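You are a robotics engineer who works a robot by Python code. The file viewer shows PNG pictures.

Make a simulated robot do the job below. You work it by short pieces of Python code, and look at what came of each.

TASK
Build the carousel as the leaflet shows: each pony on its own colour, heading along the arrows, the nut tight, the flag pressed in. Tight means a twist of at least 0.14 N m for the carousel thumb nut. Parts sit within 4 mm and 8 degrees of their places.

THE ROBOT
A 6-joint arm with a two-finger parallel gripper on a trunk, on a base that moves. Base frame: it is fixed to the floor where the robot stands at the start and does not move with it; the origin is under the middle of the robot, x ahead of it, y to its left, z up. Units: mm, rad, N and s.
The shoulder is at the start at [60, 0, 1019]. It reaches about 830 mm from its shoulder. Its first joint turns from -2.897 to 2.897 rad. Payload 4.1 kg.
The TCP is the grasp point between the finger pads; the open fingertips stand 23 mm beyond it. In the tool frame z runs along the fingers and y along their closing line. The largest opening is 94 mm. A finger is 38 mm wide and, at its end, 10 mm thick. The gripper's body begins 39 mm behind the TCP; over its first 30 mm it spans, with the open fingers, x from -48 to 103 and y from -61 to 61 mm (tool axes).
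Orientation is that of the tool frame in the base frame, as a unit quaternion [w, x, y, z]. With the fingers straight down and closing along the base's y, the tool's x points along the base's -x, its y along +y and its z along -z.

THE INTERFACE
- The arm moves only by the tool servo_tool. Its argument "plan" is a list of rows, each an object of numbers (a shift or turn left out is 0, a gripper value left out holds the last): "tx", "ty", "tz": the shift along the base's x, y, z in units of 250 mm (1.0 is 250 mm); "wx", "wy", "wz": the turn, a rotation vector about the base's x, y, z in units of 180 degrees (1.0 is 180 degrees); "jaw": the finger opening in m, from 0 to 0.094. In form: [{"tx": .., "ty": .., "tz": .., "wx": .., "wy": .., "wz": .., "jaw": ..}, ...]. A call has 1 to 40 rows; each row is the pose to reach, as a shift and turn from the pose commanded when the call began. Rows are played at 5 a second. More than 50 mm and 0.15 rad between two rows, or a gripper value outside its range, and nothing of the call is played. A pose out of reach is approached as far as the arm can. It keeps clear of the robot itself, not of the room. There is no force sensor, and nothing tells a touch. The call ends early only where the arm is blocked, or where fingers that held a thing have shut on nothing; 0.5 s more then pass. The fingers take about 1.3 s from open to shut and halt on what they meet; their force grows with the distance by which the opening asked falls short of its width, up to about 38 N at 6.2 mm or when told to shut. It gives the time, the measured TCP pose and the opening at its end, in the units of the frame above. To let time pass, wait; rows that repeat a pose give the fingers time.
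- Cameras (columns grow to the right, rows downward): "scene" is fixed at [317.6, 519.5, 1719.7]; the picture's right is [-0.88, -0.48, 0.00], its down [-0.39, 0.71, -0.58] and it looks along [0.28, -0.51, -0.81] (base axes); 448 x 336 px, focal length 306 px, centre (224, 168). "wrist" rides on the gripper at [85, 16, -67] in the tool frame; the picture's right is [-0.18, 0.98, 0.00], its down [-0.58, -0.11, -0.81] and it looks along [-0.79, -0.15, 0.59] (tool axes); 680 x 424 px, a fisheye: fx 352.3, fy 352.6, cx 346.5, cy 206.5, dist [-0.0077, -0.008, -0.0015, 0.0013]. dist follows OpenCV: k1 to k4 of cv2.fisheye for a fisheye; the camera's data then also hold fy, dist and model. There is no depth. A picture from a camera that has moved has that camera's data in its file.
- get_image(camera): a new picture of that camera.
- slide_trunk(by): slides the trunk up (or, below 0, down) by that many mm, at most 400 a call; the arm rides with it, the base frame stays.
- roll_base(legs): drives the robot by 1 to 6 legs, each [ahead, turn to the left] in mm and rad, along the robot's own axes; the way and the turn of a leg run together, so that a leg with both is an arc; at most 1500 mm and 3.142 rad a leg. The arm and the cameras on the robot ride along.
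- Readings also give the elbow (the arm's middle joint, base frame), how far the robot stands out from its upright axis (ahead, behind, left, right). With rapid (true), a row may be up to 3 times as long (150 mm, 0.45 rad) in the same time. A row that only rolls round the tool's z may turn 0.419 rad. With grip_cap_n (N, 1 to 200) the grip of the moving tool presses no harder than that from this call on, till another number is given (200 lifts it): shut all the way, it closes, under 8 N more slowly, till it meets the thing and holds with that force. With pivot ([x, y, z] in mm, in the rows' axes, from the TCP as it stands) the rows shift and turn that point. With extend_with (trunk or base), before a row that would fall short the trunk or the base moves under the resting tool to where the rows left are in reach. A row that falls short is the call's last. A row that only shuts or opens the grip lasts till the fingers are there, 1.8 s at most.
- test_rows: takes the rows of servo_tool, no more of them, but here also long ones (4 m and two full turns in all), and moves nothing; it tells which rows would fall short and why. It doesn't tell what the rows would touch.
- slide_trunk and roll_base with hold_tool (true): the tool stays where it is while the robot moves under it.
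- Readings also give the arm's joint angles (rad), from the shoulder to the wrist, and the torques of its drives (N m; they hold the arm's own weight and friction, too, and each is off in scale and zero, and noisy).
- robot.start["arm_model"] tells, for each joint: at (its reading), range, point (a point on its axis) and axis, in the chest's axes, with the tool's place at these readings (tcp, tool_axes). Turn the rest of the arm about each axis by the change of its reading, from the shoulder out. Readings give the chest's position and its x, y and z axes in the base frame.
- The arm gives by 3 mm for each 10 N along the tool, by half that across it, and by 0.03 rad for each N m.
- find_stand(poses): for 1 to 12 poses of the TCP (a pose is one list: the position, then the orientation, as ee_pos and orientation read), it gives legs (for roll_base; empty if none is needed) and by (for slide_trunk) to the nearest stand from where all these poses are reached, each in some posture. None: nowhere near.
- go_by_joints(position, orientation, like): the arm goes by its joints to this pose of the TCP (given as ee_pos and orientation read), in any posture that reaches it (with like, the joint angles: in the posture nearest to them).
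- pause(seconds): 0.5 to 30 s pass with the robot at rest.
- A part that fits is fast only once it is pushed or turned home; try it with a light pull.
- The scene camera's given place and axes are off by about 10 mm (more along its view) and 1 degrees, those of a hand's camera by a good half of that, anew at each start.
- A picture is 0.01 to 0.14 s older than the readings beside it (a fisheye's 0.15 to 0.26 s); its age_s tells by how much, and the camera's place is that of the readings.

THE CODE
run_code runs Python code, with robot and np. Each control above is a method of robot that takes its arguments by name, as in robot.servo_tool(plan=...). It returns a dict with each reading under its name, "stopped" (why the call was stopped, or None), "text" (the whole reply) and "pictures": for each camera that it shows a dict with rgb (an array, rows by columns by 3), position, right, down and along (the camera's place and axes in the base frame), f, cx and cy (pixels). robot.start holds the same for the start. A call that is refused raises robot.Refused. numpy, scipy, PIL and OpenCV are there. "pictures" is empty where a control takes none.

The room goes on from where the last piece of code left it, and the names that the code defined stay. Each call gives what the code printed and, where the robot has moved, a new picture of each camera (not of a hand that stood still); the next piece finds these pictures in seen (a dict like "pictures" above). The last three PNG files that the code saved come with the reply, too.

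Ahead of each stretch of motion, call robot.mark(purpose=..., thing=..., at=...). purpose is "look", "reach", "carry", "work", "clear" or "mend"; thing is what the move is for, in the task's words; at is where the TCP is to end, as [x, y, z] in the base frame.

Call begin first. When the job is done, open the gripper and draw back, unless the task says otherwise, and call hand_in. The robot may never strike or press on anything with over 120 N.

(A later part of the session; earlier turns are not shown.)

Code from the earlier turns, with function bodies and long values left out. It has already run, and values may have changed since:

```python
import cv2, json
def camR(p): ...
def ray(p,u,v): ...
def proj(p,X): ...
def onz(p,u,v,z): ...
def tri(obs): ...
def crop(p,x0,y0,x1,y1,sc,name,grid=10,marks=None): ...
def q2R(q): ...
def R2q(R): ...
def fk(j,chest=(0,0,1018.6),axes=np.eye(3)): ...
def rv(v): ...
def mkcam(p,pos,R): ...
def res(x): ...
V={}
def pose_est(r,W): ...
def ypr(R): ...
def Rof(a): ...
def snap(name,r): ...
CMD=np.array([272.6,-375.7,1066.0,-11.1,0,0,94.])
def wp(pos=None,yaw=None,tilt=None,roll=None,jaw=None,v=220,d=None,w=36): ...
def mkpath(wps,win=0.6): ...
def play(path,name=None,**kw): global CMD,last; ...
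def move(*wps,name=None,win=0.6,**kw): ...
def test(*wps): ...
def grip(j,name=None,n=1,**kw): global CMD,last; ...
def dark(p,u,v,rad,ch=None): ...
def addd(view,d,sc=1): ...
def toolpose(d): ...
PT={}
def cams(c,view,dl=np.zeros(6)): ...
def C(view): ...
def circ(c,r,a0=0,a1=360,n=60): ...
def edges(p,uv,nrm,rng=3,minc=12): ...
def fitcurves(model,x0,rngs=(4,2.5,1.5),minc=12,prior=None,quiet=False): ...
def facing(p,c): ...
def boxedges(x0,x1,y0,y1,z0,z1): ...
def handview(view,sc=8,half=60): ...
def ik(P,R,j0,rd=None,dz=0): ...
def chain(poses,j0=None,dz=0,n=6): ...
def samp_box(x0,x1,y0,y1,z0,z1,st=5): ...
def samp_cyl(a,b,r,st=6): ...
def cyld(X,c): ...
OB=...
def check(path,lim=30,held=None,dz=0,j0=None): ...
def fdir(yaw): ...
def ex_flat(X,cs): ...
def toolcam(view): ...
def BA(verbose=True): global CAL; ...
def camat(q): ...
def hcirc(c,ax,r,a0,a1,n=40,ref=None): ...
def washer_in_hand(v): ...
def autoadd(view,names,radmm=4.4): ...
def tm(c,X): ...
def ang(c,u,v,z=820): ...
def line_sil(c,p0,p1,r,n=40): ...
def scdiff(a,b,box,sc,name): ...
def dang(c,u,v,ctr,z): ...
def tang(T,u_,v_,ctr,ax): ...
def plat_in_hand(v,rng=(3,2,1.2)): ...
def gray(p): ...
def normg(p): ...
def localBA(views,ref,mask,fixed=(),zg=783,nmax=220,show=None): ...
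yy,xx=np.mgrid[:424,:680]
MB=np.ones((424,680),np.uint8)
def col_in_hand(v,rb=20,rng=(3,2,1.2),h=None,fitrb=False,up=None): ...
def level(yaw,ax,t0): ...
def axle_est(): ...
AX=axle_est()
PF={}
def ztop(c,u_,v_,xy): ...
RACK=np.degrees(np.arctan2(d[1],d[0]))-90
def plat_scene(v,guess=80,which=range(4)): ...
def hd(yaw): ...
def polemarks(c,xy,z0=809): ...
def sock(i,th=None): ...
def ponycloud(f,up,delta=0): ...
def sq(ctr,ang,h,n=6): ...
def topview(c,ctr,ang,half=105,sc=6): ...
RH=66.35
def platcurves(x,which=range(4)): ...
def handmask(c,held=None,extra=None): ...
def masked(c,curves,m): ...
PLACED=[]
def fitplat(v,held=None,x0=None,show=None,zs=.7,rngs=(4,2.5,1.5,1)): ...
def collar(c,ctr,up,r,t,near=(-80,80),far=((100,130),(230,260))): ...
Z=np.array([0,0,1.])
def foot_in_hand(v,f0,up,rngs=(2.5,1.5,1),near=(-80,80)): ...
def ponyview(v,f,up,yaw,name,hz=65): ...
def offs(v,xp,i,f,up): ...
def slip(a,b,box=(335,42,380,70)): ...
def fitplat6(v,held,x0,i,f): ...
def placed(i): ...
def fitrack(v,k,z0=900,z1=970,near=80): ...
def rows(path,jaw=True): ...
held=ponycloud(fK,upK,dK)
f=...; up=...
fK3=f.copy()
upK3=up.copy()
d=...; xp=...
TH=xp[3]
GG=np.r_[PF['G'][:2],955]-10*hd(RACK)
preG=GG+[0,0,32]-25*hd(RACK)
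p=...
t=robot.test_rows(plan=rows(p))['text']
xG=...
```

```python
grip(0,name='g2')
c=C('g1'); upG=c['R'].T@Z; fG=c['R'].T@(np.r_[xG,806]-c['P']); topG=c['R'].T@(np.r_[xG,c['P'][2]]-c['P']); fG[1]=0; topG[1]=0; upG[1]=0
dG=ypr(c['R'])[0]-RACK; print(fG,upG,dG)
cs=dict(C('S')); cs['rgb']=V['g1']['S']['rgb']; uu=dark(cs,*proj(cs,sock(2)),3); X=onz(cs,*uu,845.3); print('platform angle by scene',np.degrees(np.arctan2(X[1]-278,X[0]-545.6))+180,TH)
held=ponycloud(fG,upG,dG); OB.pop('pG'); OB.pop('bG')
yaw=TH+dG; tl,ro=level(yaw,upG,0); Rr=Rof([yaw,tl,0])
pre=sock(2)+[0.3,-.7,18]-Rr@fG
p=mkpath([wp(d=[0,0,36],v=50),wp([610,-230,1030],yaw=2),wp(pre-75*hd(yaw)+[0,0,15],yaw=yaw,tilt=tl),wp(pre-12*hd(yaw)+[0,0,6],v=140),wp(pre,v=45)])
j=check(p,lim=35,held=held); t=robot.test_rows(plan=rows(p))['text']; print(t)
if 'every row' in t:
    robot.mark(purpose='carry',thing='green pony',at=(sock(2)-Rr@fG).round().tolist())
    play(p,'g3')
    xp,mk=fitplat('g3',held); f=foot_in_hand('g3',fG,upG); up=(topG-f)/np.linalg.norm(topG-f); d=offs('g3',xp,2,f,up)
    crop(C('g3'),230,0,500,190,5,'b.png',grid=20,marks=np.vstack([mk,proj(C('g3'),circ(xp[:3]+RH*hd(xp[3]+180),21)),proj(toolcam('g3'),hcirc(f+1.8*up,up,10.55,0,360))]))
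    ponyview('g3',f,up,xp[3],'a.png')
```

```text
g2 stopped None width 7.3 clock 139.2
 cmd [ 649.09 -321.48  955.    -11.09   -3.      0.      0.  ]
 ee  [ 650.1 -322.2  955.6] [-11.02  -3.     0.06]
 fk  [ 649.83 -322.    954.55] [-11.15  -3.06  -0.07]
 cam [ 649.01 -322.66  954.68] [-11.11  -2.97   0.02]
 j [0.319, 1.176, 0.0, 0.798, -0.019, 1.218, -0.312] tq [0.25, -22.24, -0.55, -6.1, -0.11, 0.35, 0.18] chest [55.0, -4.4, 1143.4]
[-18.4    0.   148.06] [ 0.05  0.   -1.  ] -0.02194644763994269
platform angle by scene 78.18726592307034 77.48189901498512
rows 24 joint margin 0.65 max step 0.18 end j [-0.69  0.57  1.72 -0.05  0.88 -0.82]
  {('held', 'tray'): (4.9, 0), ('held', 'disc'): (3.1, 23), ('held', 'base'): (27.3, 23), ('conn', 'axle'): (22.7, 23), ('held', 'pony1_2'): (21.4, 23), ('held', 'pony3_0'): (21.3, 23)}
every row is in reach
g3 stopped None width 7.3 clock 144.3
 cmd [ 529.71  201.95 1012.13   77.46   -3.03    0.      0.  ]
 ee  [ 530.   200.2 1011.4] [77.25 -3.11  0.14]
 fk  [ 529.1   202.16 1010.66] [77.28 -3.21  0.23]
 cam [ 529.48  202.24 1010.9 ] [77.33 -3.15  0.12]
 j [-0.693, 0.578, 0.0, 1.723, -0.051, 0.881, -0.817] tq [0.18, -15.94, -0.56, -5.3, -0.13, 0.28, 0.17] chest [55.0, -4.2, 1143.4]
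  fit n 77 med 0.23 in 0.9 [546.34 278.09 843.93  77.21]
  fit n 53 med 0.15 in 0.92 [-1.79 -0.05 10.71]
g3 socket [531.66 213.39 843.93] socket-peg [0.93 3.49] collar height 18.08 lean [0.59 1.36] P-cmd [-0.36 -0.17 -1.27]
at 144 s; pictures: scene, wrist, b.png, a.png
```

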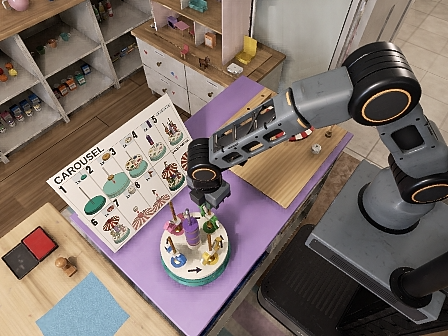

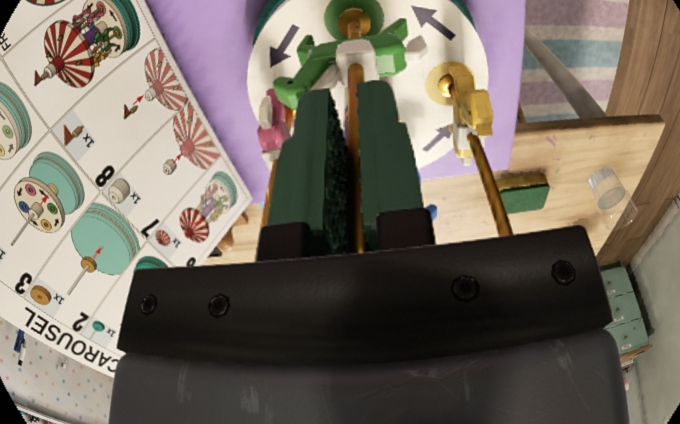

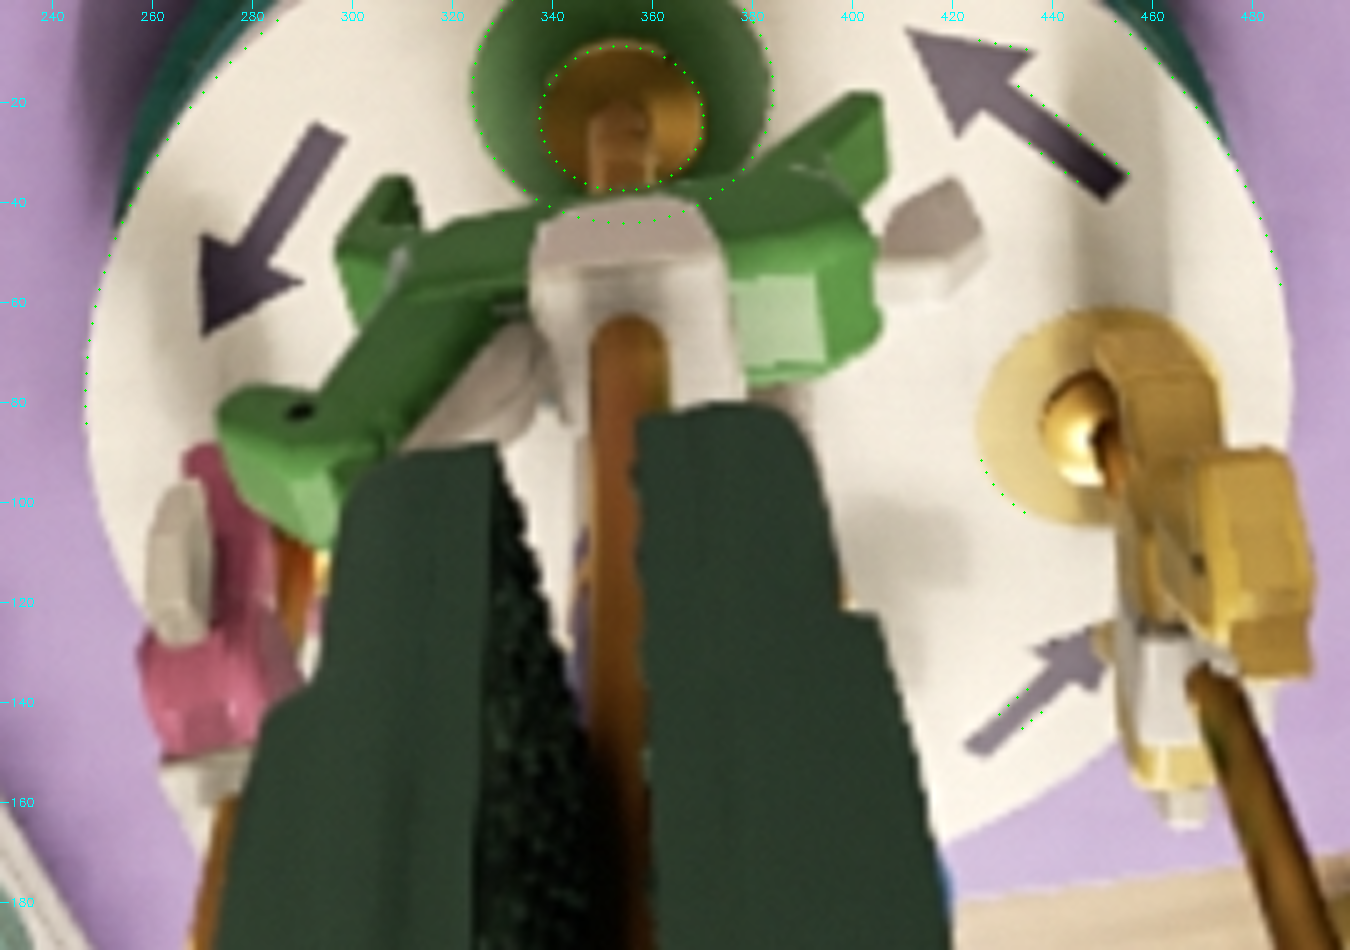

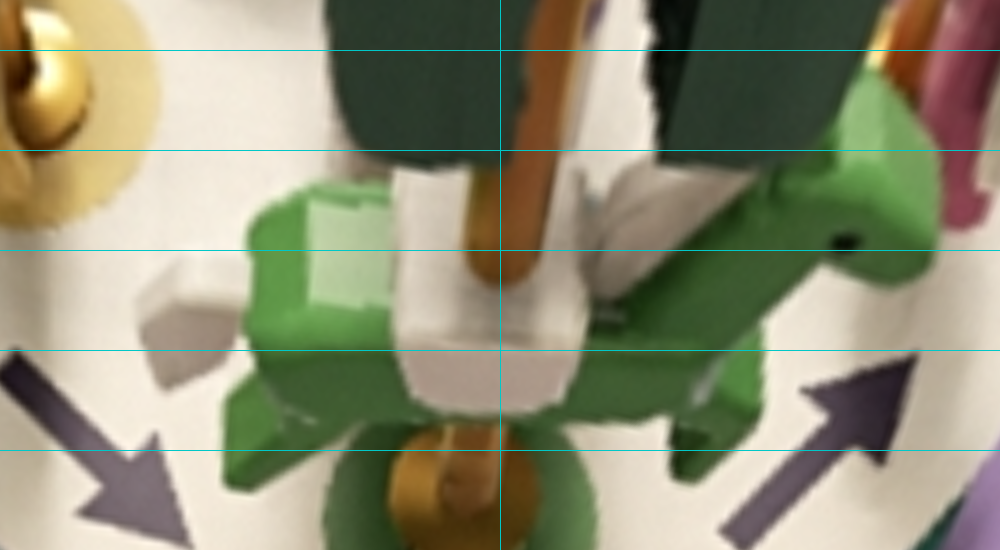

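```python
fG3=f.copy(); upG3=upG.copy(); TH=xp[3]
def fitplat_open(v,x0):
    global PLACED
    keep=PLACED; PLACED=[]
    try: return fitplat(v,None,x0,rngs=(1.2,1,1))
    finally: PLACED=keep
xp,mk=fitplat_open('g3',xp); d=offs('g3',xp,2,fG3,upG3)
move(wp(d=[d[0]-.45,d[1]-.2,-2.6],v=10),name='g4',win=.4)
xp,mk=fitplat('g4',held,xp); xp,mk=fitplat_open('g4',xp); foot_in_hand('g4',fG3,upG3); d=offs('g4',xp,2,fG3,upG3)
```

```text
fit n 271 med 0.21 in 0.9 [546.39 278.38 843.33  77.5 ]
g3 socket [532.02 213.6  843.33] socket-peg [1.26 3.56] collar height 18.68 lean [0.36 0.18] P-cmd [-0.36 -0.17 -1.27]
g4 stopped None width 7.3 clock 145.7
 cmd [ 530.53  205.32 1009.53   77.46   -3.03    0.      0.  ]
 ee  [ 528.9  204.7 1008.9] [77.41 -3.11  0.15]
 fk  [ 529.16  206.07 1008.97] [77.28 -3.14  0.12]
 cam [ 528.61  204.93 1008.66] [77.36 -3.1   0.15]
 j [-0.7, 0.585, 0.0, 1.717, -0.051, 0.878, -0.81] tq [-0.04, -15.94, -0.08, -5.86, -0.13, 0.3, 0.16] chest [55.0, -4.1, 1143.4]
  fit n 81 med 0.26 in 0.89 [546.45 278.34 845.2   77.25]
  fit n 278 med 0.21 in 0.87 [546.42 278.55 844.96  77.66]
  fit n 53 med 0.22 in 0.85 [ 0.01 -0.17 10.87]
g4 socket [532.23 213.74 844.96] socket-peg [ 1.69 -0.19] collar height 15.10 lean [0.27 0.11] P-cmd [-1.53  0.25 -0.63]
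at 146 s; pictures: scene, wrist
```

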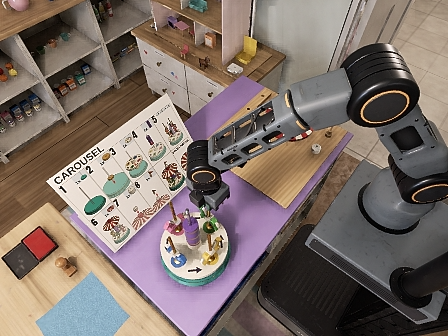

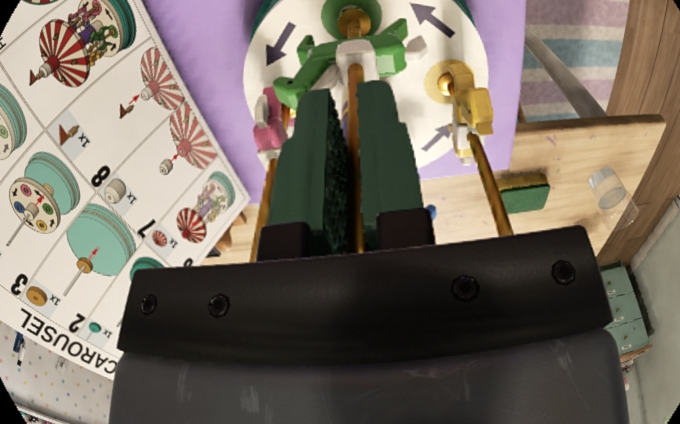

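```python
move(wp(d=[.8,0.1,-.6],v=3),wp(d=[0,0,-6.5],v=14),name='g5',win=.4)
xp,mk=fitplat('g5',held,xp); xp,mk=fitplat_open('g5',xp); d=offs('g5',xp,2,fG3,upG3)
if -d[2]<9.3 and last['joint torques'][1]<-14.7:
    move(wp(d=[0,0,d[2]-.8],v=16),name='g6',win=.4)
    xp,mk=fitplat('g6',held,xp); xp,mk=fitplat_open('g6',xp); d=offs('g6',xp,2,fG3,upG3); print(slip('g4','g6'))
```

```text
g5 stopped None width 7.3 clock 147.2
 cmd [ 531.33  205.42 1002.43   77.46   -3.03    0.      0.  ]
 ee  [ 531.   204.3 1002.6] [77.42 -3.2   0.22]
 fk  [ 531.81  205.1  1001.87] [77.29 -3.18  0.16]
 cam [ 531.71  204.43 1003.1 ] [77.26 -3.21  0.17]
 j [-0.696, 0.604, 0.0, 1.71, -0.052, 0.867, -0.813] tq [-0.15, -16.09, -0.13, -5.49, -0.16, 0.15, 0.25] chest [55.0, -4.3, 1143.4]
  fit n 85 med 0.21 in 0.94 [547.04 277.44 845.41  77.15]
  fit n 277 med 0.29 in 0.89 [547.01 277.71 845.16  77.6 ]
g5 socket [532.76 212.9  845.16] socket-peg [-0.26 -0.09] collar height 8.25 lean [0.36 0.22] P-cmd [ 0.3  -0.61 -0.17]
g6 stopped None width 7.3 clock 148.3
 cmd [531.33 205.42 993.38  77.46  -3.03   0.     0.  ]
 ee  [531.7 204.4 994.3] [77.41 -3.11  0.15]
 fk  [530.97 204.55 994.2 ] [77.23 -3.22  0.12]
 cam [529.72 205.74 994.72] [77.27 -3.2   0.15]
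 j [-0.696, 0.616, 0.0, 1.717, -0.054, 0.848, -0.81] tq [0.09, -15.62, -0.63, -4.96, 0.01, 0.14, 0.14] chest [55.0, -4.2, 1143.4]
  fit n 93 med 0.23 in 0.98 [546.98 277.37 844.63  77.09]
  fit n 272 med 0.25 in 0.9 [547.01 277.62 844.37  77.47]
g6 socket [532.61 212.85 844.37] socket-peg [ 0.22 -0.08] collar height 1.10 lean [0.29 0.23] P-cmd [-0.46 -0.66  0.94]
(0.976, array([ 0.08, -0.18]))
at 148 s; pictures: scene, wrist
```

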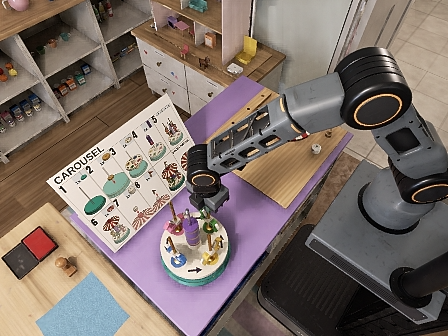

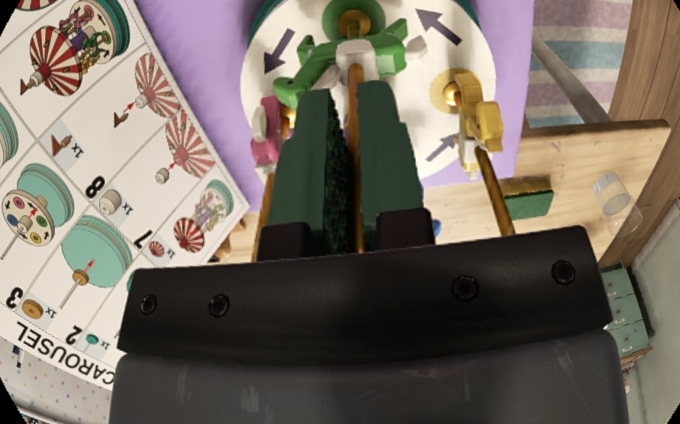

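```python
robot.mark(purpose='clear',thing='green pony',at=[522,165,1040])
grip(30,name='g7'); TH=77.4; placed(2); print('eye',dark(V['g6']['W'],290,82,4),dark(V['g7']['W'],290,82,4),slip('g6','g7'))
CA=PT['canopy'].copy(); vs=['start','w1','rolled']
x=fitcurves(lambda x:[(C(v),circ(x[:3],x[3])) for v in vs],[*CA,19.5],rngs=(2,1.5,1),minc=6); rhub=x[3]
fitcurves(lambda x:[(C(v),circ([*CA[:2],x[0]],rhub,facing(C(v),CA)-70,facing(C(v),CA)+70)) for v in vs+['w3']],[834],rngs=(4,2,1),minc=6)
x=fitcurves(lambda x:[(C(v),circ(x[:3],x[3])) for v in vs+['w2','w3','w4']],[*CA[:2],799,100],rngs=(3,2,1),minc=6); rim=x.copy()
fitcurves(lambda x:[(C(v),circ([*rim[:2],x[0]],rim[3],facing(C(v),CA)-35,facing(C(v),CA)+35)) for v in ['w2','w3','w4','p1']],[788],rngs=(3,2,1),minc=6)
for v,nm in (('w1','a.png'),('w3','b.png')):
    c=C(v); crop(c,0,0,320,380 if v=='w3' else 200,4,nm,grid=40,marks=proj(c,np.vstack([circ(rim,rim[3],n=97),circ(CA,rhub),circ([*CA[:2],834],rhub),circ([*rim[:2],788],rim[3],n=97)])))
for yw in (119,29):
    print(yw); chain([[522,160,1045,77,-3,0],[500,-100,1000,(77+yw)/2,-33,0],[492,-345,900,yw,-63,0],[492,-345,865,yw,-63,0],[500,-100,1080,(138+yw)/2,-63,0],[540,282,1150,138,-63,0]])
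cs=dict(C('S')); cs['rgb']=V['g1']['S']['rgb']; scdiff('c3','g1',(150,195,245,295),8,'c.png')
```

```text
g7 stopped None width 30.2 clock 149.1
 cmd [531.33 205.42 993.38  77.46  -3.03   0.    30.  ]
 ee  [530.6 204.6 994.5] [77.41 -3.11  0.15]
 fk  [531.17 204.6  993.26] [77.24 -3.17  0.08]
 cam [530.97 204.08 994.1 ] [77.37 -3.06  0.19]
 j [-0.696, 0.618, 0.0, 1.717, -0.054, 0.845, -0.81] tq [0.22, -16.43, -0.56, -5.26, -0.16, 0.33, 0.2] chest [55.0, -4.3, 1143.4]
eye [289.74  81.84] [289.17  82.59] (0.991, array([0.17, 0.24]))
  fit n 141 med 0.22 in 0.92 [ 491.09 -351.53  858.15   18.74]
  fit n 229 med 0.28 in 0.9 [832.4]
  fit n 270 med 0.2 in 0.88 [ 491.26 -351.53  799.87  101.91]
  fit n 147 med 0.28 in 0.9 [787.97]
119
[ 522.  160. 1045.   77.   -3.    0.] j [-0.62  0.45  1.82 -0.05  0.91 -0.89] err 0.0 margin 0.75 wrist [ 524.08  169.03 1221.76]
[ 500. -100. 1000.   98.  -33.    0.] j [-0.23  0.42  2.15 -0.93  0.74 -0.92] err 0.0 margin 0.41 wrist [ 486.58   -4.54 1148.44]
[ 492. -345.  900.  119.  -63.    0.] j [ 0.37  0.91  2.08 -2.59  0.96 -0.09] err 0.0 margin 0.27 wrist [ 415.54 -207.07  980.36]
[ 492. -345.  865.  119.  -63.    0.] j [ 0.37  1.02  2.01 -2.61  1.01 -0.06] err 0.0 margin 0.25 wrist [ 415.54 -207.07  945.36]
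[ 500.  -100.  1080.   128.5  -63.     0. ] j [-0.33  0.21  2.44 -1.81  0.91 -0.53] err 0.0 margin 0.12 wrist [ 401.82   23.42 1160.36]
[ 540.  282. 1150.  138.  -63.    0.] j [-1.11  0.6   1.55 -1.13  1.38 -1.02] err 0.0 margin 0.19 wrist [ 422.8   387.53 1230.36]
29
[ 522.  160. 1045.   77.   -3.    0.] j [-0.62  0.45  1.82 -0.05  0.91 -0.89] err 0.0 margin 0.75 wrist [ 524.08  169.03 1221.76]
[ 500. -100. 1000.   53.  -33.    0.] j [-0.18  0.58  1.87 -0.51  1.11 -0.61] err 0.0 margin 0.65 wrist [ 558.02  -23.01 1148.44]
[ 492. -345.  900.   29.  -63.    0.] j [ 0.26  1.3   1.06 -0.82  1.61 -0.62] err 0.0 margin 0.40 wrist [ 629.93 -268.54  980.36]
[ 492. -345.  865.   29.  -63.    0.] j [ 0.26  1.4   0.97 -0.82  1.6  -0.61] err 0.0 margin 0.40 wrist [ 629.93 -268.54  945.36]
[ 500.  -100.  1080.    83.5  -63.     0. ] j [-0.37  0.48  2.01 -1.06  1.37 -0.64] err 0.0 margin 0.51 wrist [ 517.85   56.69 1160.36]
[ 540.  282. 1150.  138.  -63.    0.] j [-1.11  0.6   1.55 -1.13  1.38 -1.02] err 0.0 margin 0.56 wrist [ 422.8   387.53 1230.36]
at 149 s; pictures: scene, wrist, a.png, b.png, c.png
```

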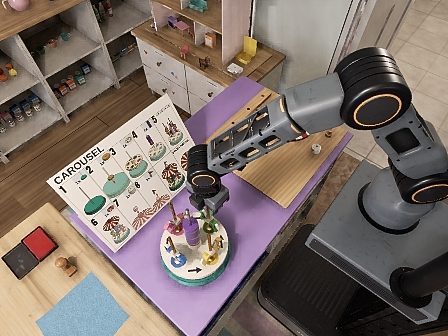

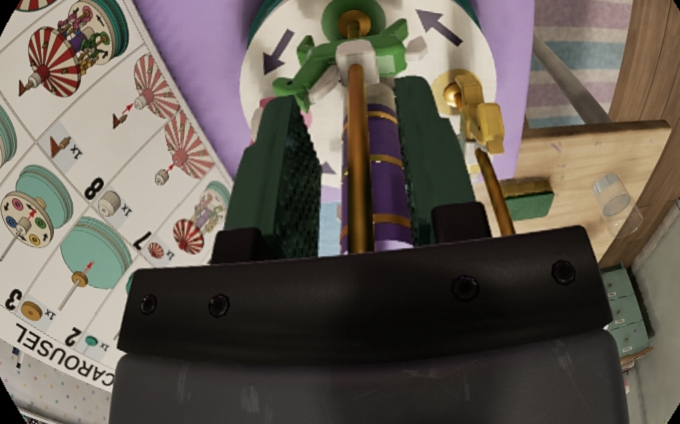

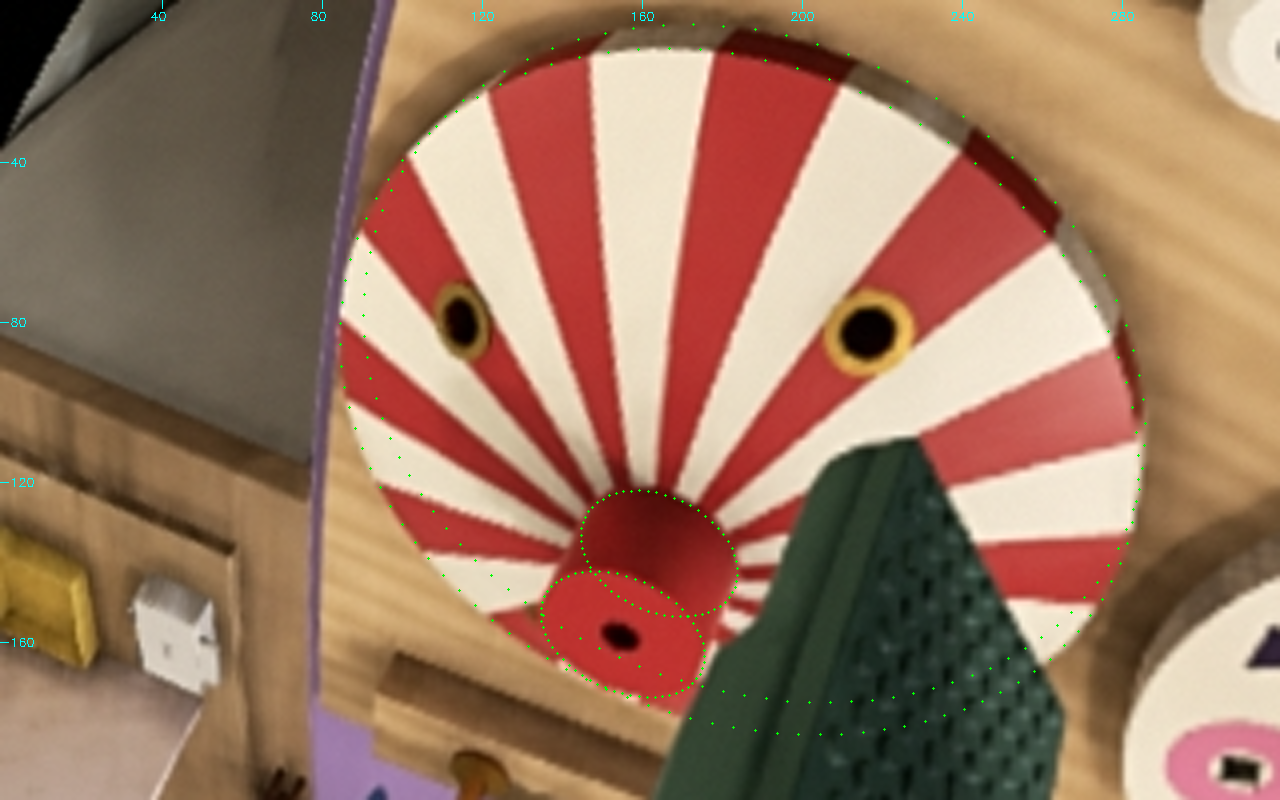

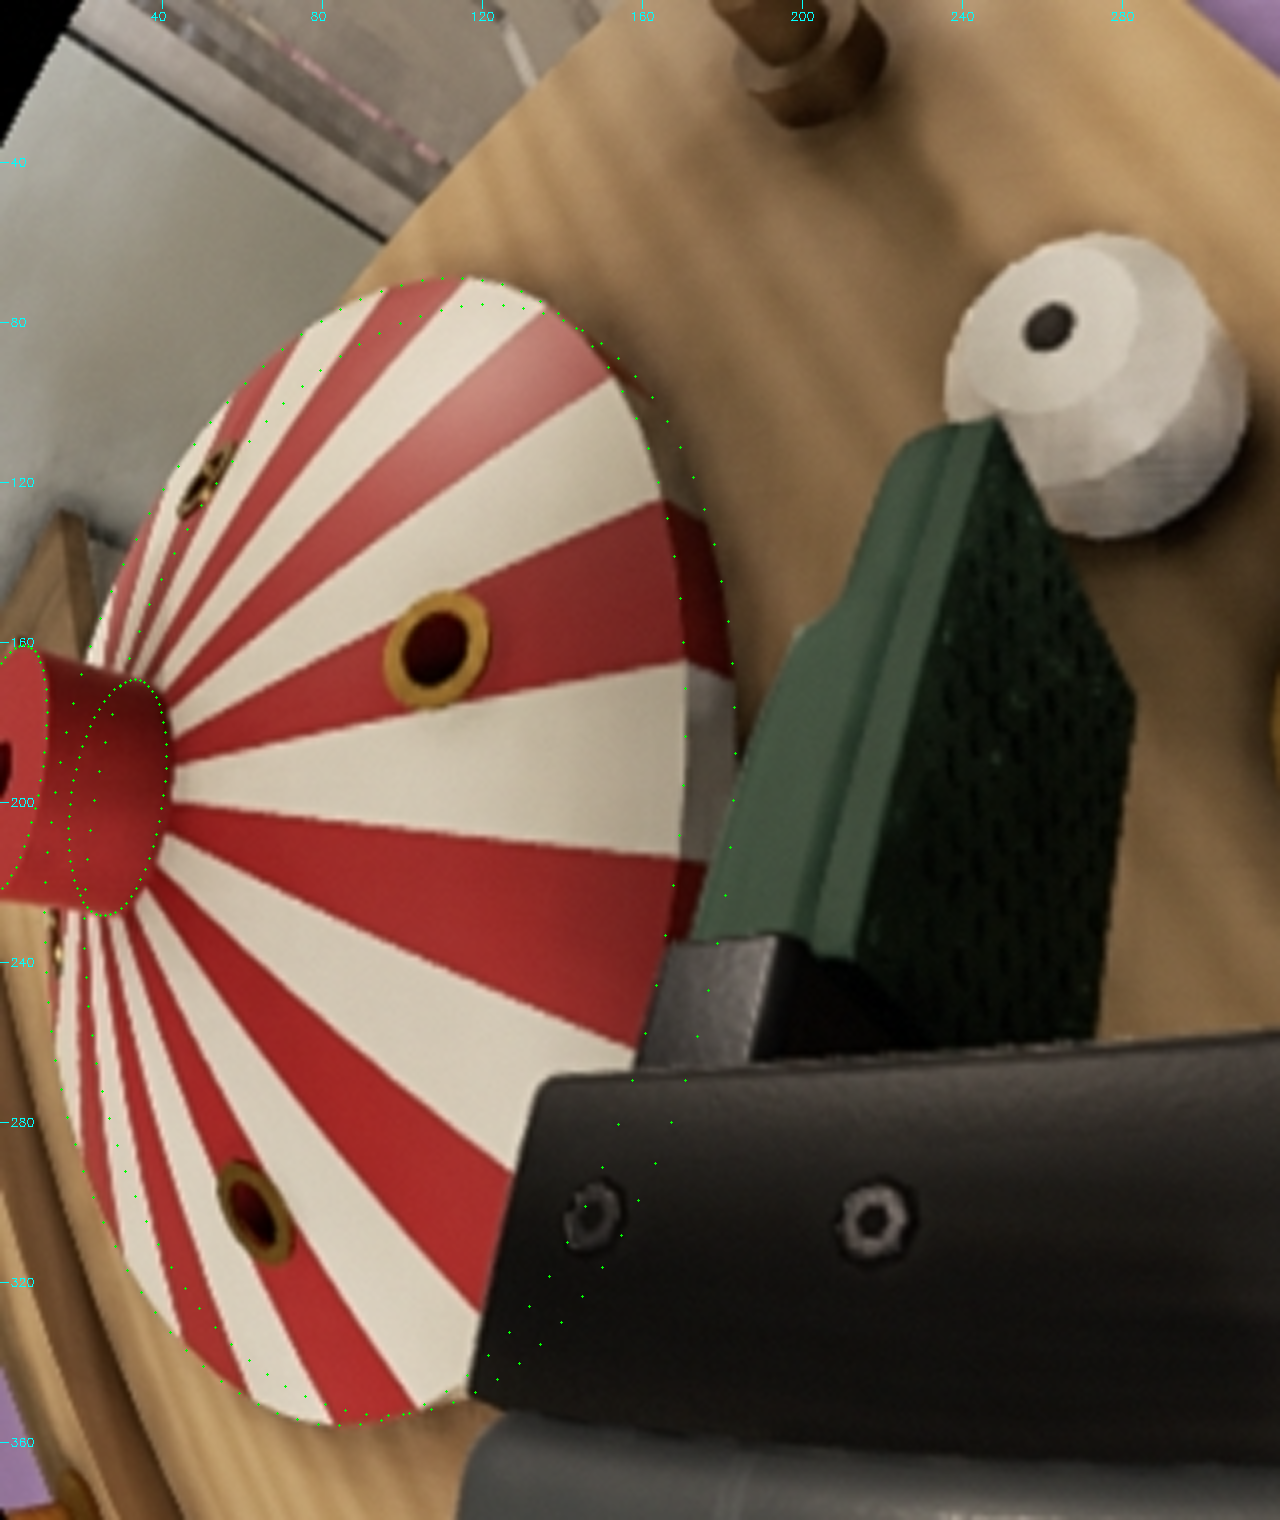

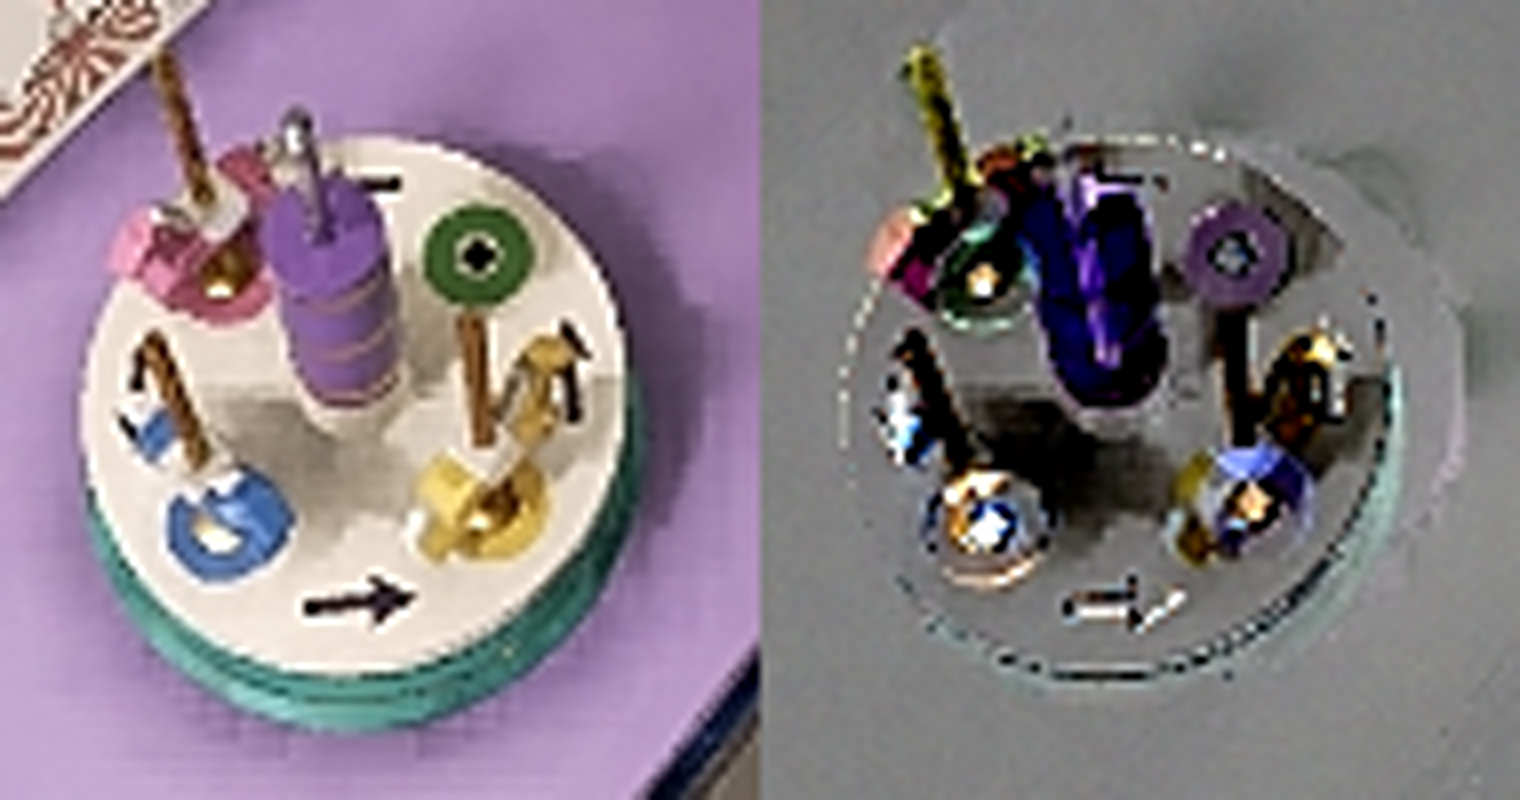

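```python
CA=np.array([491.3,-351.5,858.1])
OB.update({'canopy':(*CA[:2],788,800,102),'canopy2':(*CA[:2],788,816,64),'canopy3':(*CA[:2],788,826,38),'canhub':(*CA[:2],788,858,19),'flag':(322,-365,788,885,35)})
for i,y_ in enumerate(range(-450,-90,40)): OB['rack%d'%i]=(639+(y_+421)*.196,y_,788,806,25)
yC=29; GC=np.r_[CA[:2],862.5]-6*fdir(yC); pre=GC+[0,0,33]
p=mkpath([wp(d=-32*hd(CMD[3])+[0,0,56],v=110),wp([515,90,1050],yaw=72,tilt=-9),wp(pre+[5,40,40],yaw=yC,tilt=-63,jaw=58),wp(pre,v=110)])
check(p,lim=35); t=robot.test_rows(plan=rows(np.vstack([p,[np.r_[GC,yC,-63,0,58]]])))['text']; print(t)
if 'every row' in t:
    robot.mark(purpose='reach',thing='carousel canopy',at=GC.round().tolist())
    play(p,'a1'); c=C('a1'); crop(c,120,0,640,280,3,'a.png',grid=40,marks=proj(c,np.vstack([circ(rim,rim[3],n=97),circ(CA,rhub)])))
    cs=dict(C('S')); cs['rgb']=V['a1']['S']['rgb']
    crop(cs,150,185,245,295,11,'b.png',marks=proj(cs,[sock(i)+[0,0,z] for i in range(4) for z in (0,65,100,140,174)]))
```

```text
rows 21 joint margin 0.38 max step 0.14 end j [ 0.26  1.33  1.   -0.82  1.62 -0.64]
  {('body', 'pole2'): (14.9, 0), ('conn', 'axle'): (19.9, 0), ('conn', 'pole2'): (24.7, 0), ('link', 'axle'): (30.5, 0), ('fing', 'pole2'): (9.6, 0), ('fing', 'pony2_2'): (32.5, 0), ('fing', 'canhub'): (14.7, 20)}
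every row is in reach
a1 stopped None width 57.3 clock 153.7
 cmd [ 496.55 -348.59  895.5    29.    -63.      0.     58.  ]
 ee  [ 495.5 -348.4  895.1] [ 29.15 -63.13   0.11]
 fk  [ 495.99 -348.35  894.06] [ 29.32 -63.07   0.17]
 cam [ 495.51 -349.29  893.34] [ 29.31 -63.06   0.27]
 j [0.262, 1.332, 0.0, 1.007, -0.824, 1.621, -0.635] tq [0.31, -21.07, -0.56, -4.59, -0.74, 1.03, 0.24] chest [55.0, -4.5, 1143.4]
at 154 s; pictures: scene, wrist, a.png, b.png
```

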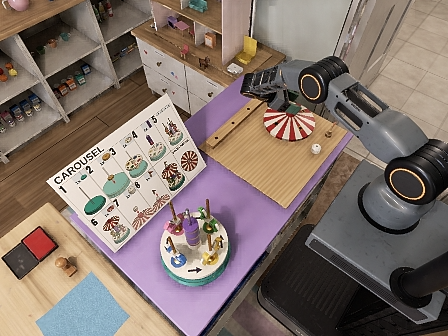

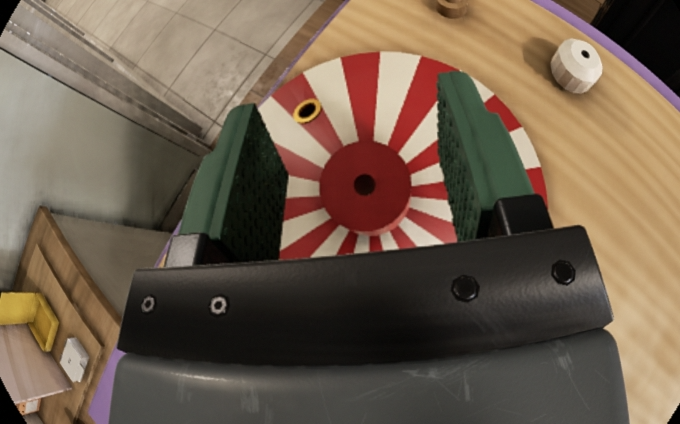

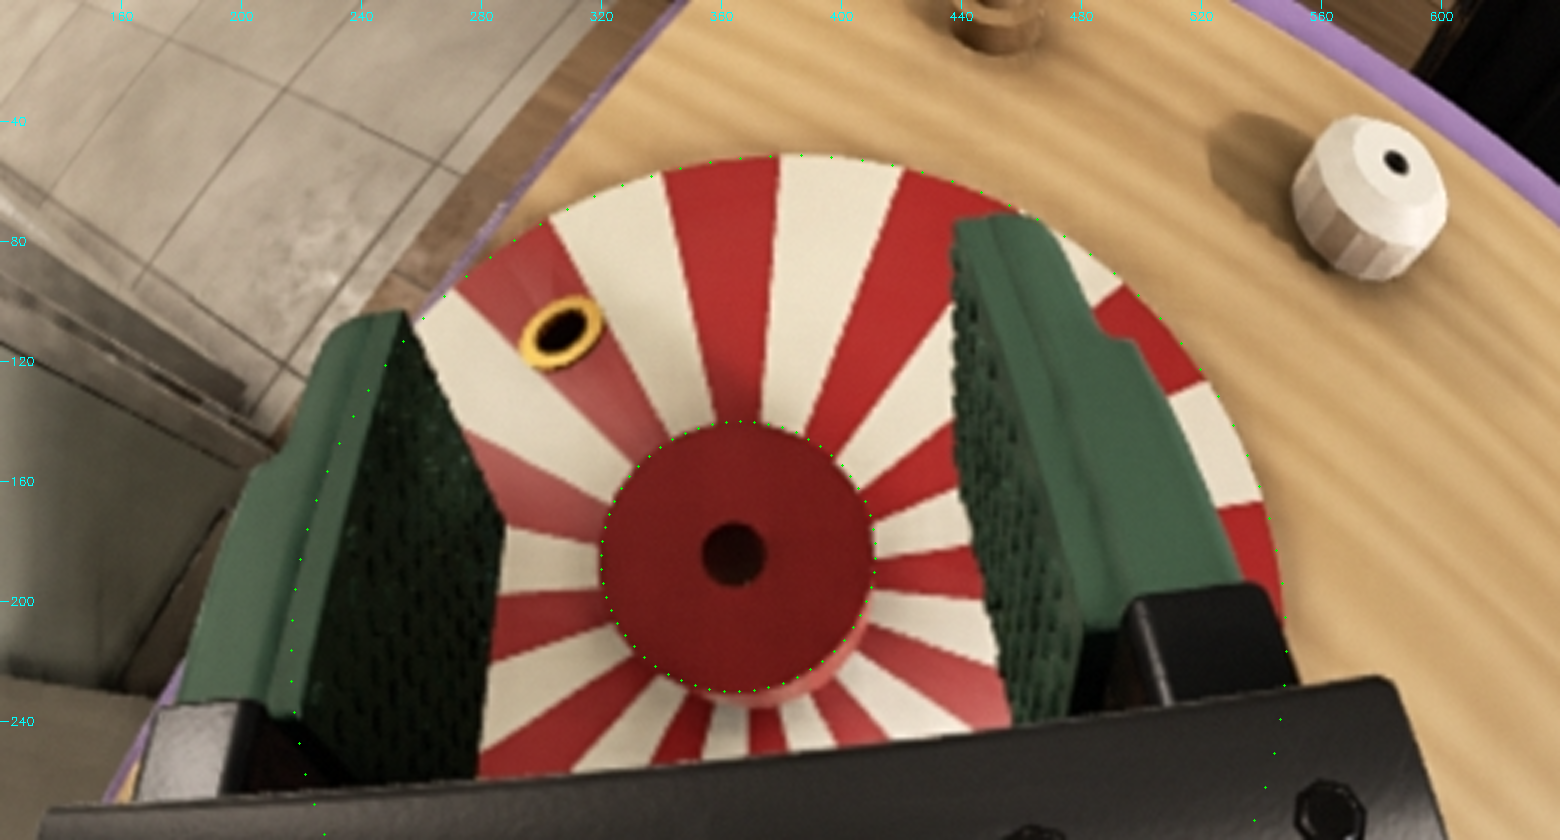

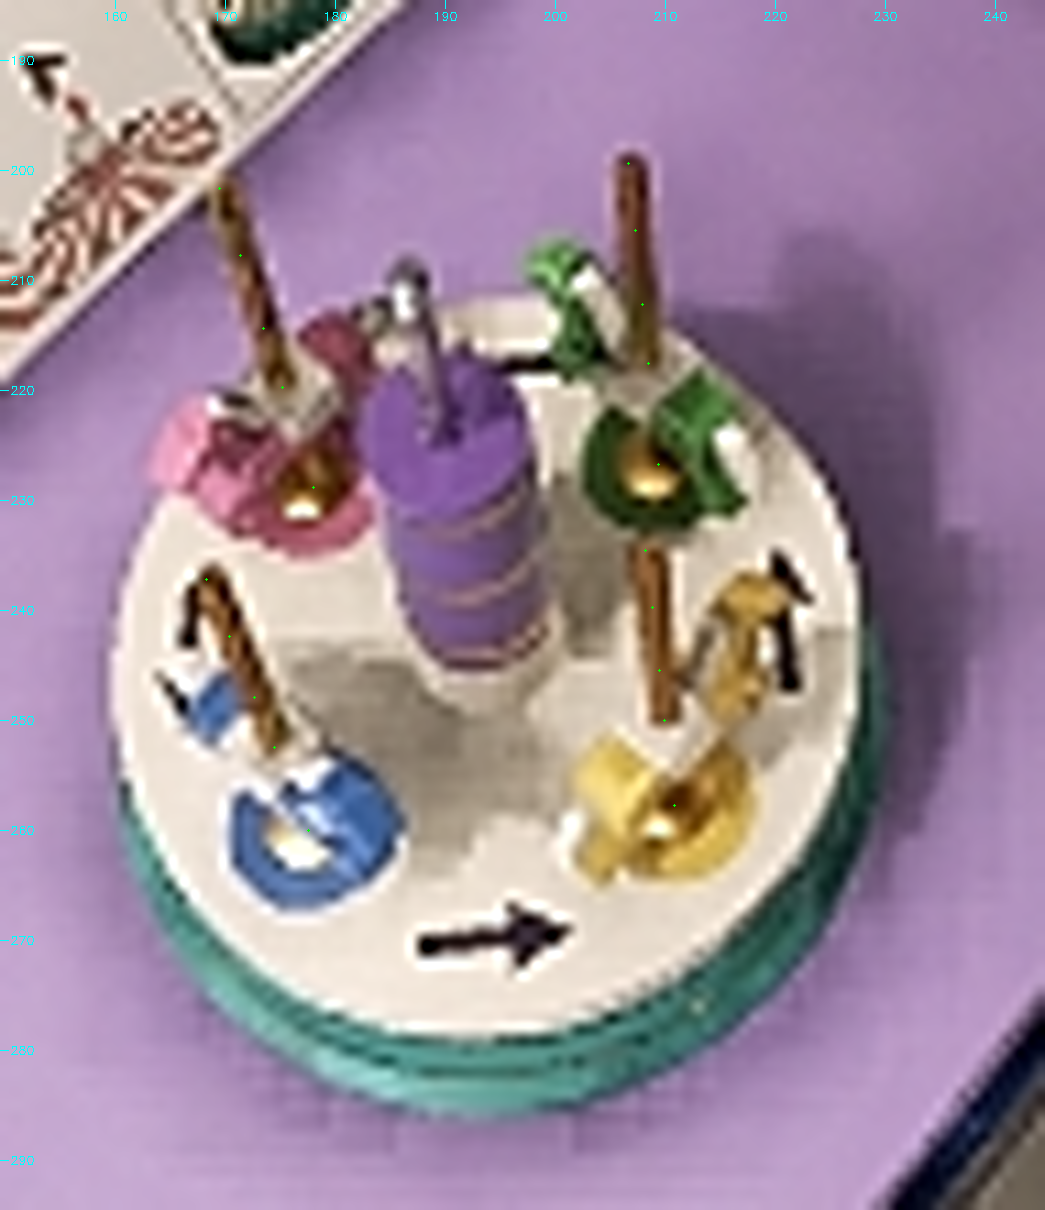

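```python
def cancurves():
    # canopy frame: origin on the hub's top, x through a pole hole
    out=[circ([0,0,-58.2],101.9,n=240),circ([0,0,0],18.8,n=80),circ([0,0,0],4.47,n=24)]
    for k in range(24):
        r_=np.linspace(30,98,24); a=7.5+15*k
        if k%6 in (0,5):
            for rr in (r_[r_<56],r_[r_>77]): out.append(rr[:,None]*hd(a)+np.outer(-25.7-(rr-18.8)*32.5/83.1,Z))
        else: out.append(r_[:,None]*hd(a)+np.outer(-25.7-(r_-18.8)*32.5/83.1,Z))
    return out
CANC=cancurves()
def fingermask(c,w):
    m=np.zeros((424,680),np.uint8); cv2.fillPoly(m,[np.array([(100,424),(125,262),(590,220),(635,424)])],1); w=w/2
    for s_ in (1,-1):
        for B in (samp_box(-19,19,s_*w,s_*(w+11),0,23,20),samp_box(-19,19,s_*w,s_*(w+15),-39,0,20)):
            cv2.fillConvexPoly(m,cv2.convexHull(proj(c,tm(c,B)).astype(np.int32)),1)
    return cv2.dilate(m,np.ones((5,5),np.uint8))
def fitcan(v,x0,rngs=(4,2.5,1.5,1),m=None,tp=None):
    c=C(v)
    def cv(x):
        R=rv([x[4]/100,x[5]/100,0])@rv([0,0,np.radians(x[3])]); return [X@R.T+x[:3] for X in CANC]
    mm=fingermask(c,V[v]['r']['width'])
    if m is not None: mm=mm|m
    sel=masked(c,cv(x0),mm)
    def mod(x):
        k=cv(x); return [(c,k[i][ix]) for i,ix in sel]
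    x=fitcurves(mod,x0,rngs=rngs,minc=10,prior=None if tp is None else (lambda x:x[4:6]*tp)); n=rv([x[4]/100,x[5]/100,0])@Z
    print('   ',v,'top',x[:3],'bottom',x[:3]-70.1*n,'holes at %.2f'%(x[3]%90),'in tool',c['R'].T@(x[:3]-c['P']),100*c['R'].T@n); return x,n,proj(c,np.vstack([X for _,X in mod(x)]))
xa,n,mk=fitcan('a1',np.r_[CA,58.35,0,0])
move(wp(d=[0,0,-32.5],v=50),name='a2')
xa,n,mk=fitcan('a2',xa)
grip(0,name='a3',grip_cap_n=32)
xa3,n3,mk=fitcan('a3',xa); crop(C('a3'),120,0,640,280,3,'a.png',grid=40,marks=mk)
```

```text
fit n 341 med 0.2 in 0.95 [ 491.7  -351.62  858.25   58.4    -0.22    0.13]
    a1 top [ 491.7  -351.62  858.25] bottom [ 491.61 -351.78  788.15] holes at 58.40 in tool [-29.69  -0.74  20.76] [ 89.07   0.27 -45.47]
a2 stopped None width 57.3 clock 155.4
 cmd [ 496.55 -348.59  863.     29.    -63.      0.     58.  ]
 ee  [ 496.  -350.7  863. ] [ 29.28 -63.11   0.32]
 fk  [ 496.55 -349.67  863.04] [ 29.05 -63.    -0.04]
 cam [ 496.82 -349.15  861.14] [ 29.39 -63.04   0.21]
 j [0.264, 1.426, 0.0, 0.918, -0.824, 1.616, -0.63] tq [-0.09, -20.66, -0.19, -4.67, -0.75, 1.04, 0.17] chest [55.0, -4.4, 1143.4]
  fit n 372 med 0.2 in 0.94 [ 491.88 -351.21  857.04   58.4    -0.06    0.13]
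    a2 top [ 491.88 -351.21  857.04] bottom [ 491.79 -351.25  786.94] holes at 58.40 in tool [-2.86  0.98  6.76] [ 89.07   0.08 -45.46]
a3 stopped None width 36.1 clock 156.8
 cmd [ 496.55 -348.59  863.     29.    -63.      0.      0.  ]
 ee  [ 495.9 -349.8  863.2] [ 29.12 -63.04   0.05]
 fk  [ 495.62 -349.49  863.27] [ 29.11 -63.09  -0.07]
 cam [ 493.8  -349.88  862.03] [ 29.36 -63.02   0.15]
 j [0.264, 1.422, 0.0, 0.927, -0.826, 1.613, -0.627] tq [-0.1, -20.84, -0.56, -4.63, -0.59, 1.08, 0.22] chest [55.0, -4.4, 1143.4]
  fit n 367 med 0.2 in 0.95 [ 491.61 -351.6   858.54   58.4    -0.11    0.15]
    a3 top [ 491.61 -351.6   858.54] bottom [ 491.51 -351.67  788.44] holes at 58.40 in tool [-2.09  0.08  5.76] [ 89.07   0.03 -45.47]
at 157 s; pictures: scene, wrist, a.png
```

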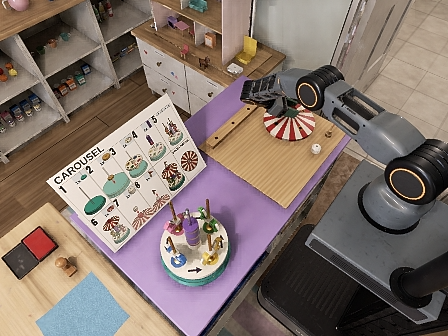

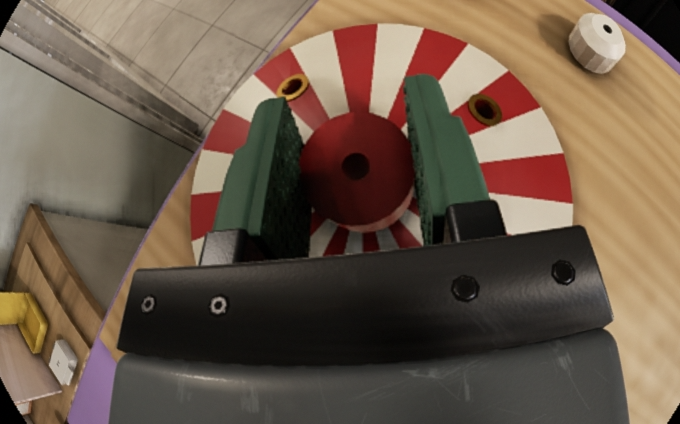

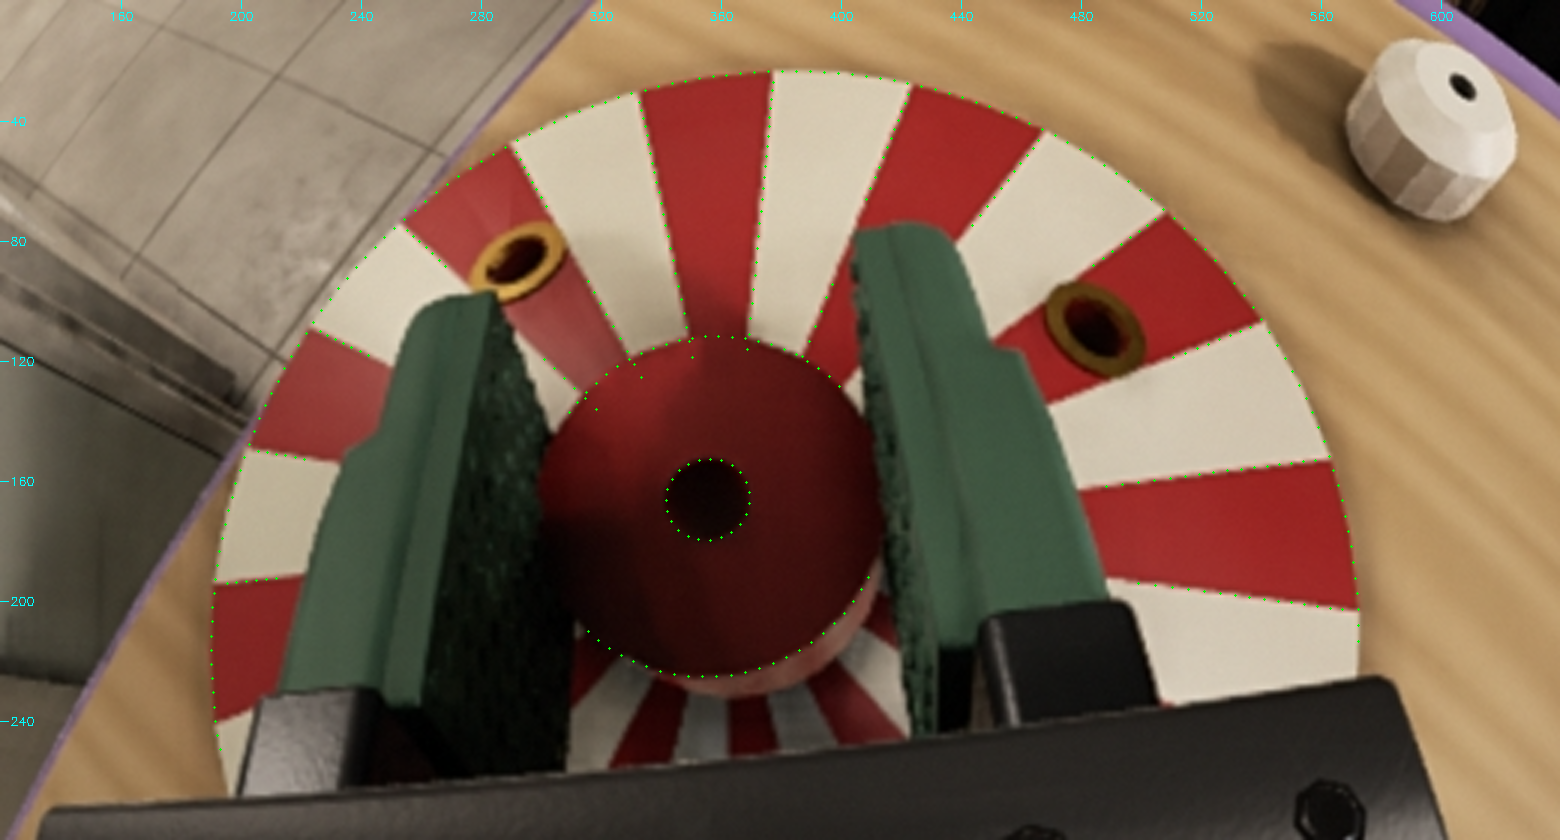

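```python
c=C('a3'); hA=c['R'].T@(xa3[:3]-c['P']); nA=c['R'].T@n3; angA=xa3[3]-ypr(c['R'])[0]
held=np.vstack([hcirc(hA-d_*nA,nA,r_,0,360,int(r_*1.5)) for d_,rs in ((70,(10,25,40,55,66,80,92,102)),(58,(102,))) for r_ in rs])
for k in ('canopy','canopy2','canopy3','canhub'): OB.pop(k,None)
yaw=TH+90-angA; tl,ro=level(yaw,nA,-63); print(yaw,tl,ro); Rr=Rof([yaw,tl,ro])
tgt=np.r_[AX,1063.5+8]-Rr@(hA-70.1*nA)-[.6,-.3,0]
p=mkpath([wp(d=[0,0,45],v=100),wp([515,-60,1090],yaw=90),wp([532,140,1166],yaw=126),wp(tgt+[-2,-15,12],yaw=yaw+.15,tilt=tl,roll=ro),wp(tgt,v=50)])
check(p,lim=45,held=held); t=robot.test_rows(plan=rows(p))['text']; print(t)
REF=['w6','w7','w8','w9','w10','p4','p6','c4','c5','c6']
M3=MB.copy(); cv2.circle(M3,(382,212),203,0,-1); M3[(xx>500)&(yy>150)]=0; M3[(xx>500)&(yy<100)&(xx<625)]=0
def can_now(v,ref='c5'):
    localBA(['w7','w8','w10','p4','c5','c6',v],ref,M3,fixed=REF); c=C(v)
    return fitcan(v,np.r_[tm(c,hA)[0],angA+ypr(c['R'])[0],0,0],rngs=(3,2,1))
if 'every row' in t:
    robot.mark(purpose='carry',thing='carousel canopy',at=[542,281,1055])
    play(p,'a4'); xa,n,mk=can_now('a4'); print(AX)
```

```text
138.17897023372495 -62.95584739650412 0.042017196200546635
rows 24 joint margin 0.39 max step 0.16 end j [-1.11  0.6   1.55 -1.13  1.37 -1.02]
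  {('held', 'tray'): (3.9, 0), ('held', 'flag'): (34.4, 0), ('held', 'rack1'): (32.8, 0), ('held', 'rack2'): (30.4, 0), ('held', 'rack3'): (38.3, 0), ('held', 'axle'): (9.3, 23)}
every row is in reach
a4 stopped None width 36.2 clock 161.9
 cmd [ 542.42  280.89 1146.08  138.33  -62.96    0.04    0.  ]
 ee  [ 542.6  280.3 1146.1] [138.2  -63.06   0.2 ]
 fk  [ 542.67  279.78 1145.53] [138.07 -63.     0.06]
 cam [ 541.62  279.1  1146.1 ] [138.08 -62.89   0.04]
 j [-1.105, 0.6, 0.0, 1.552, -1.134, 1.374, -1.016] tq [0.04, -18.62, -0.61, -7.21, -1.39, 1.15, 0.24] chest [55.2, -4.0, 1143.4]
pts 7 {'w7': 4, 'w8': 6, 'w10': 3, 'p4': 7, 'c5': 7, 'c6': 7, 'a4': 1} med 0.15
  a4 [0.02 0.06 0.08] [ 0.02 -0.05  0.03] P [ 542.46  279.81 1145.84] [138.04 -63.02  -0.01] P-cmd [ 0.04 -1.08 -0.24]
  fit n 372 med 0.26 in 0.9 [ 545.07  277.31 1141.44  165.44    0.18   -0.27]
    a4 top [ 545.07  277.31 1141.44] bottom [ 545.26  277.44 1071.34] holes at 75.44 in tool [-2.28  0.11  5.21] [ 89.08   0.31 -45.45]
[546.09 277.73]
at 162 s; pictures: scene, wrist
```

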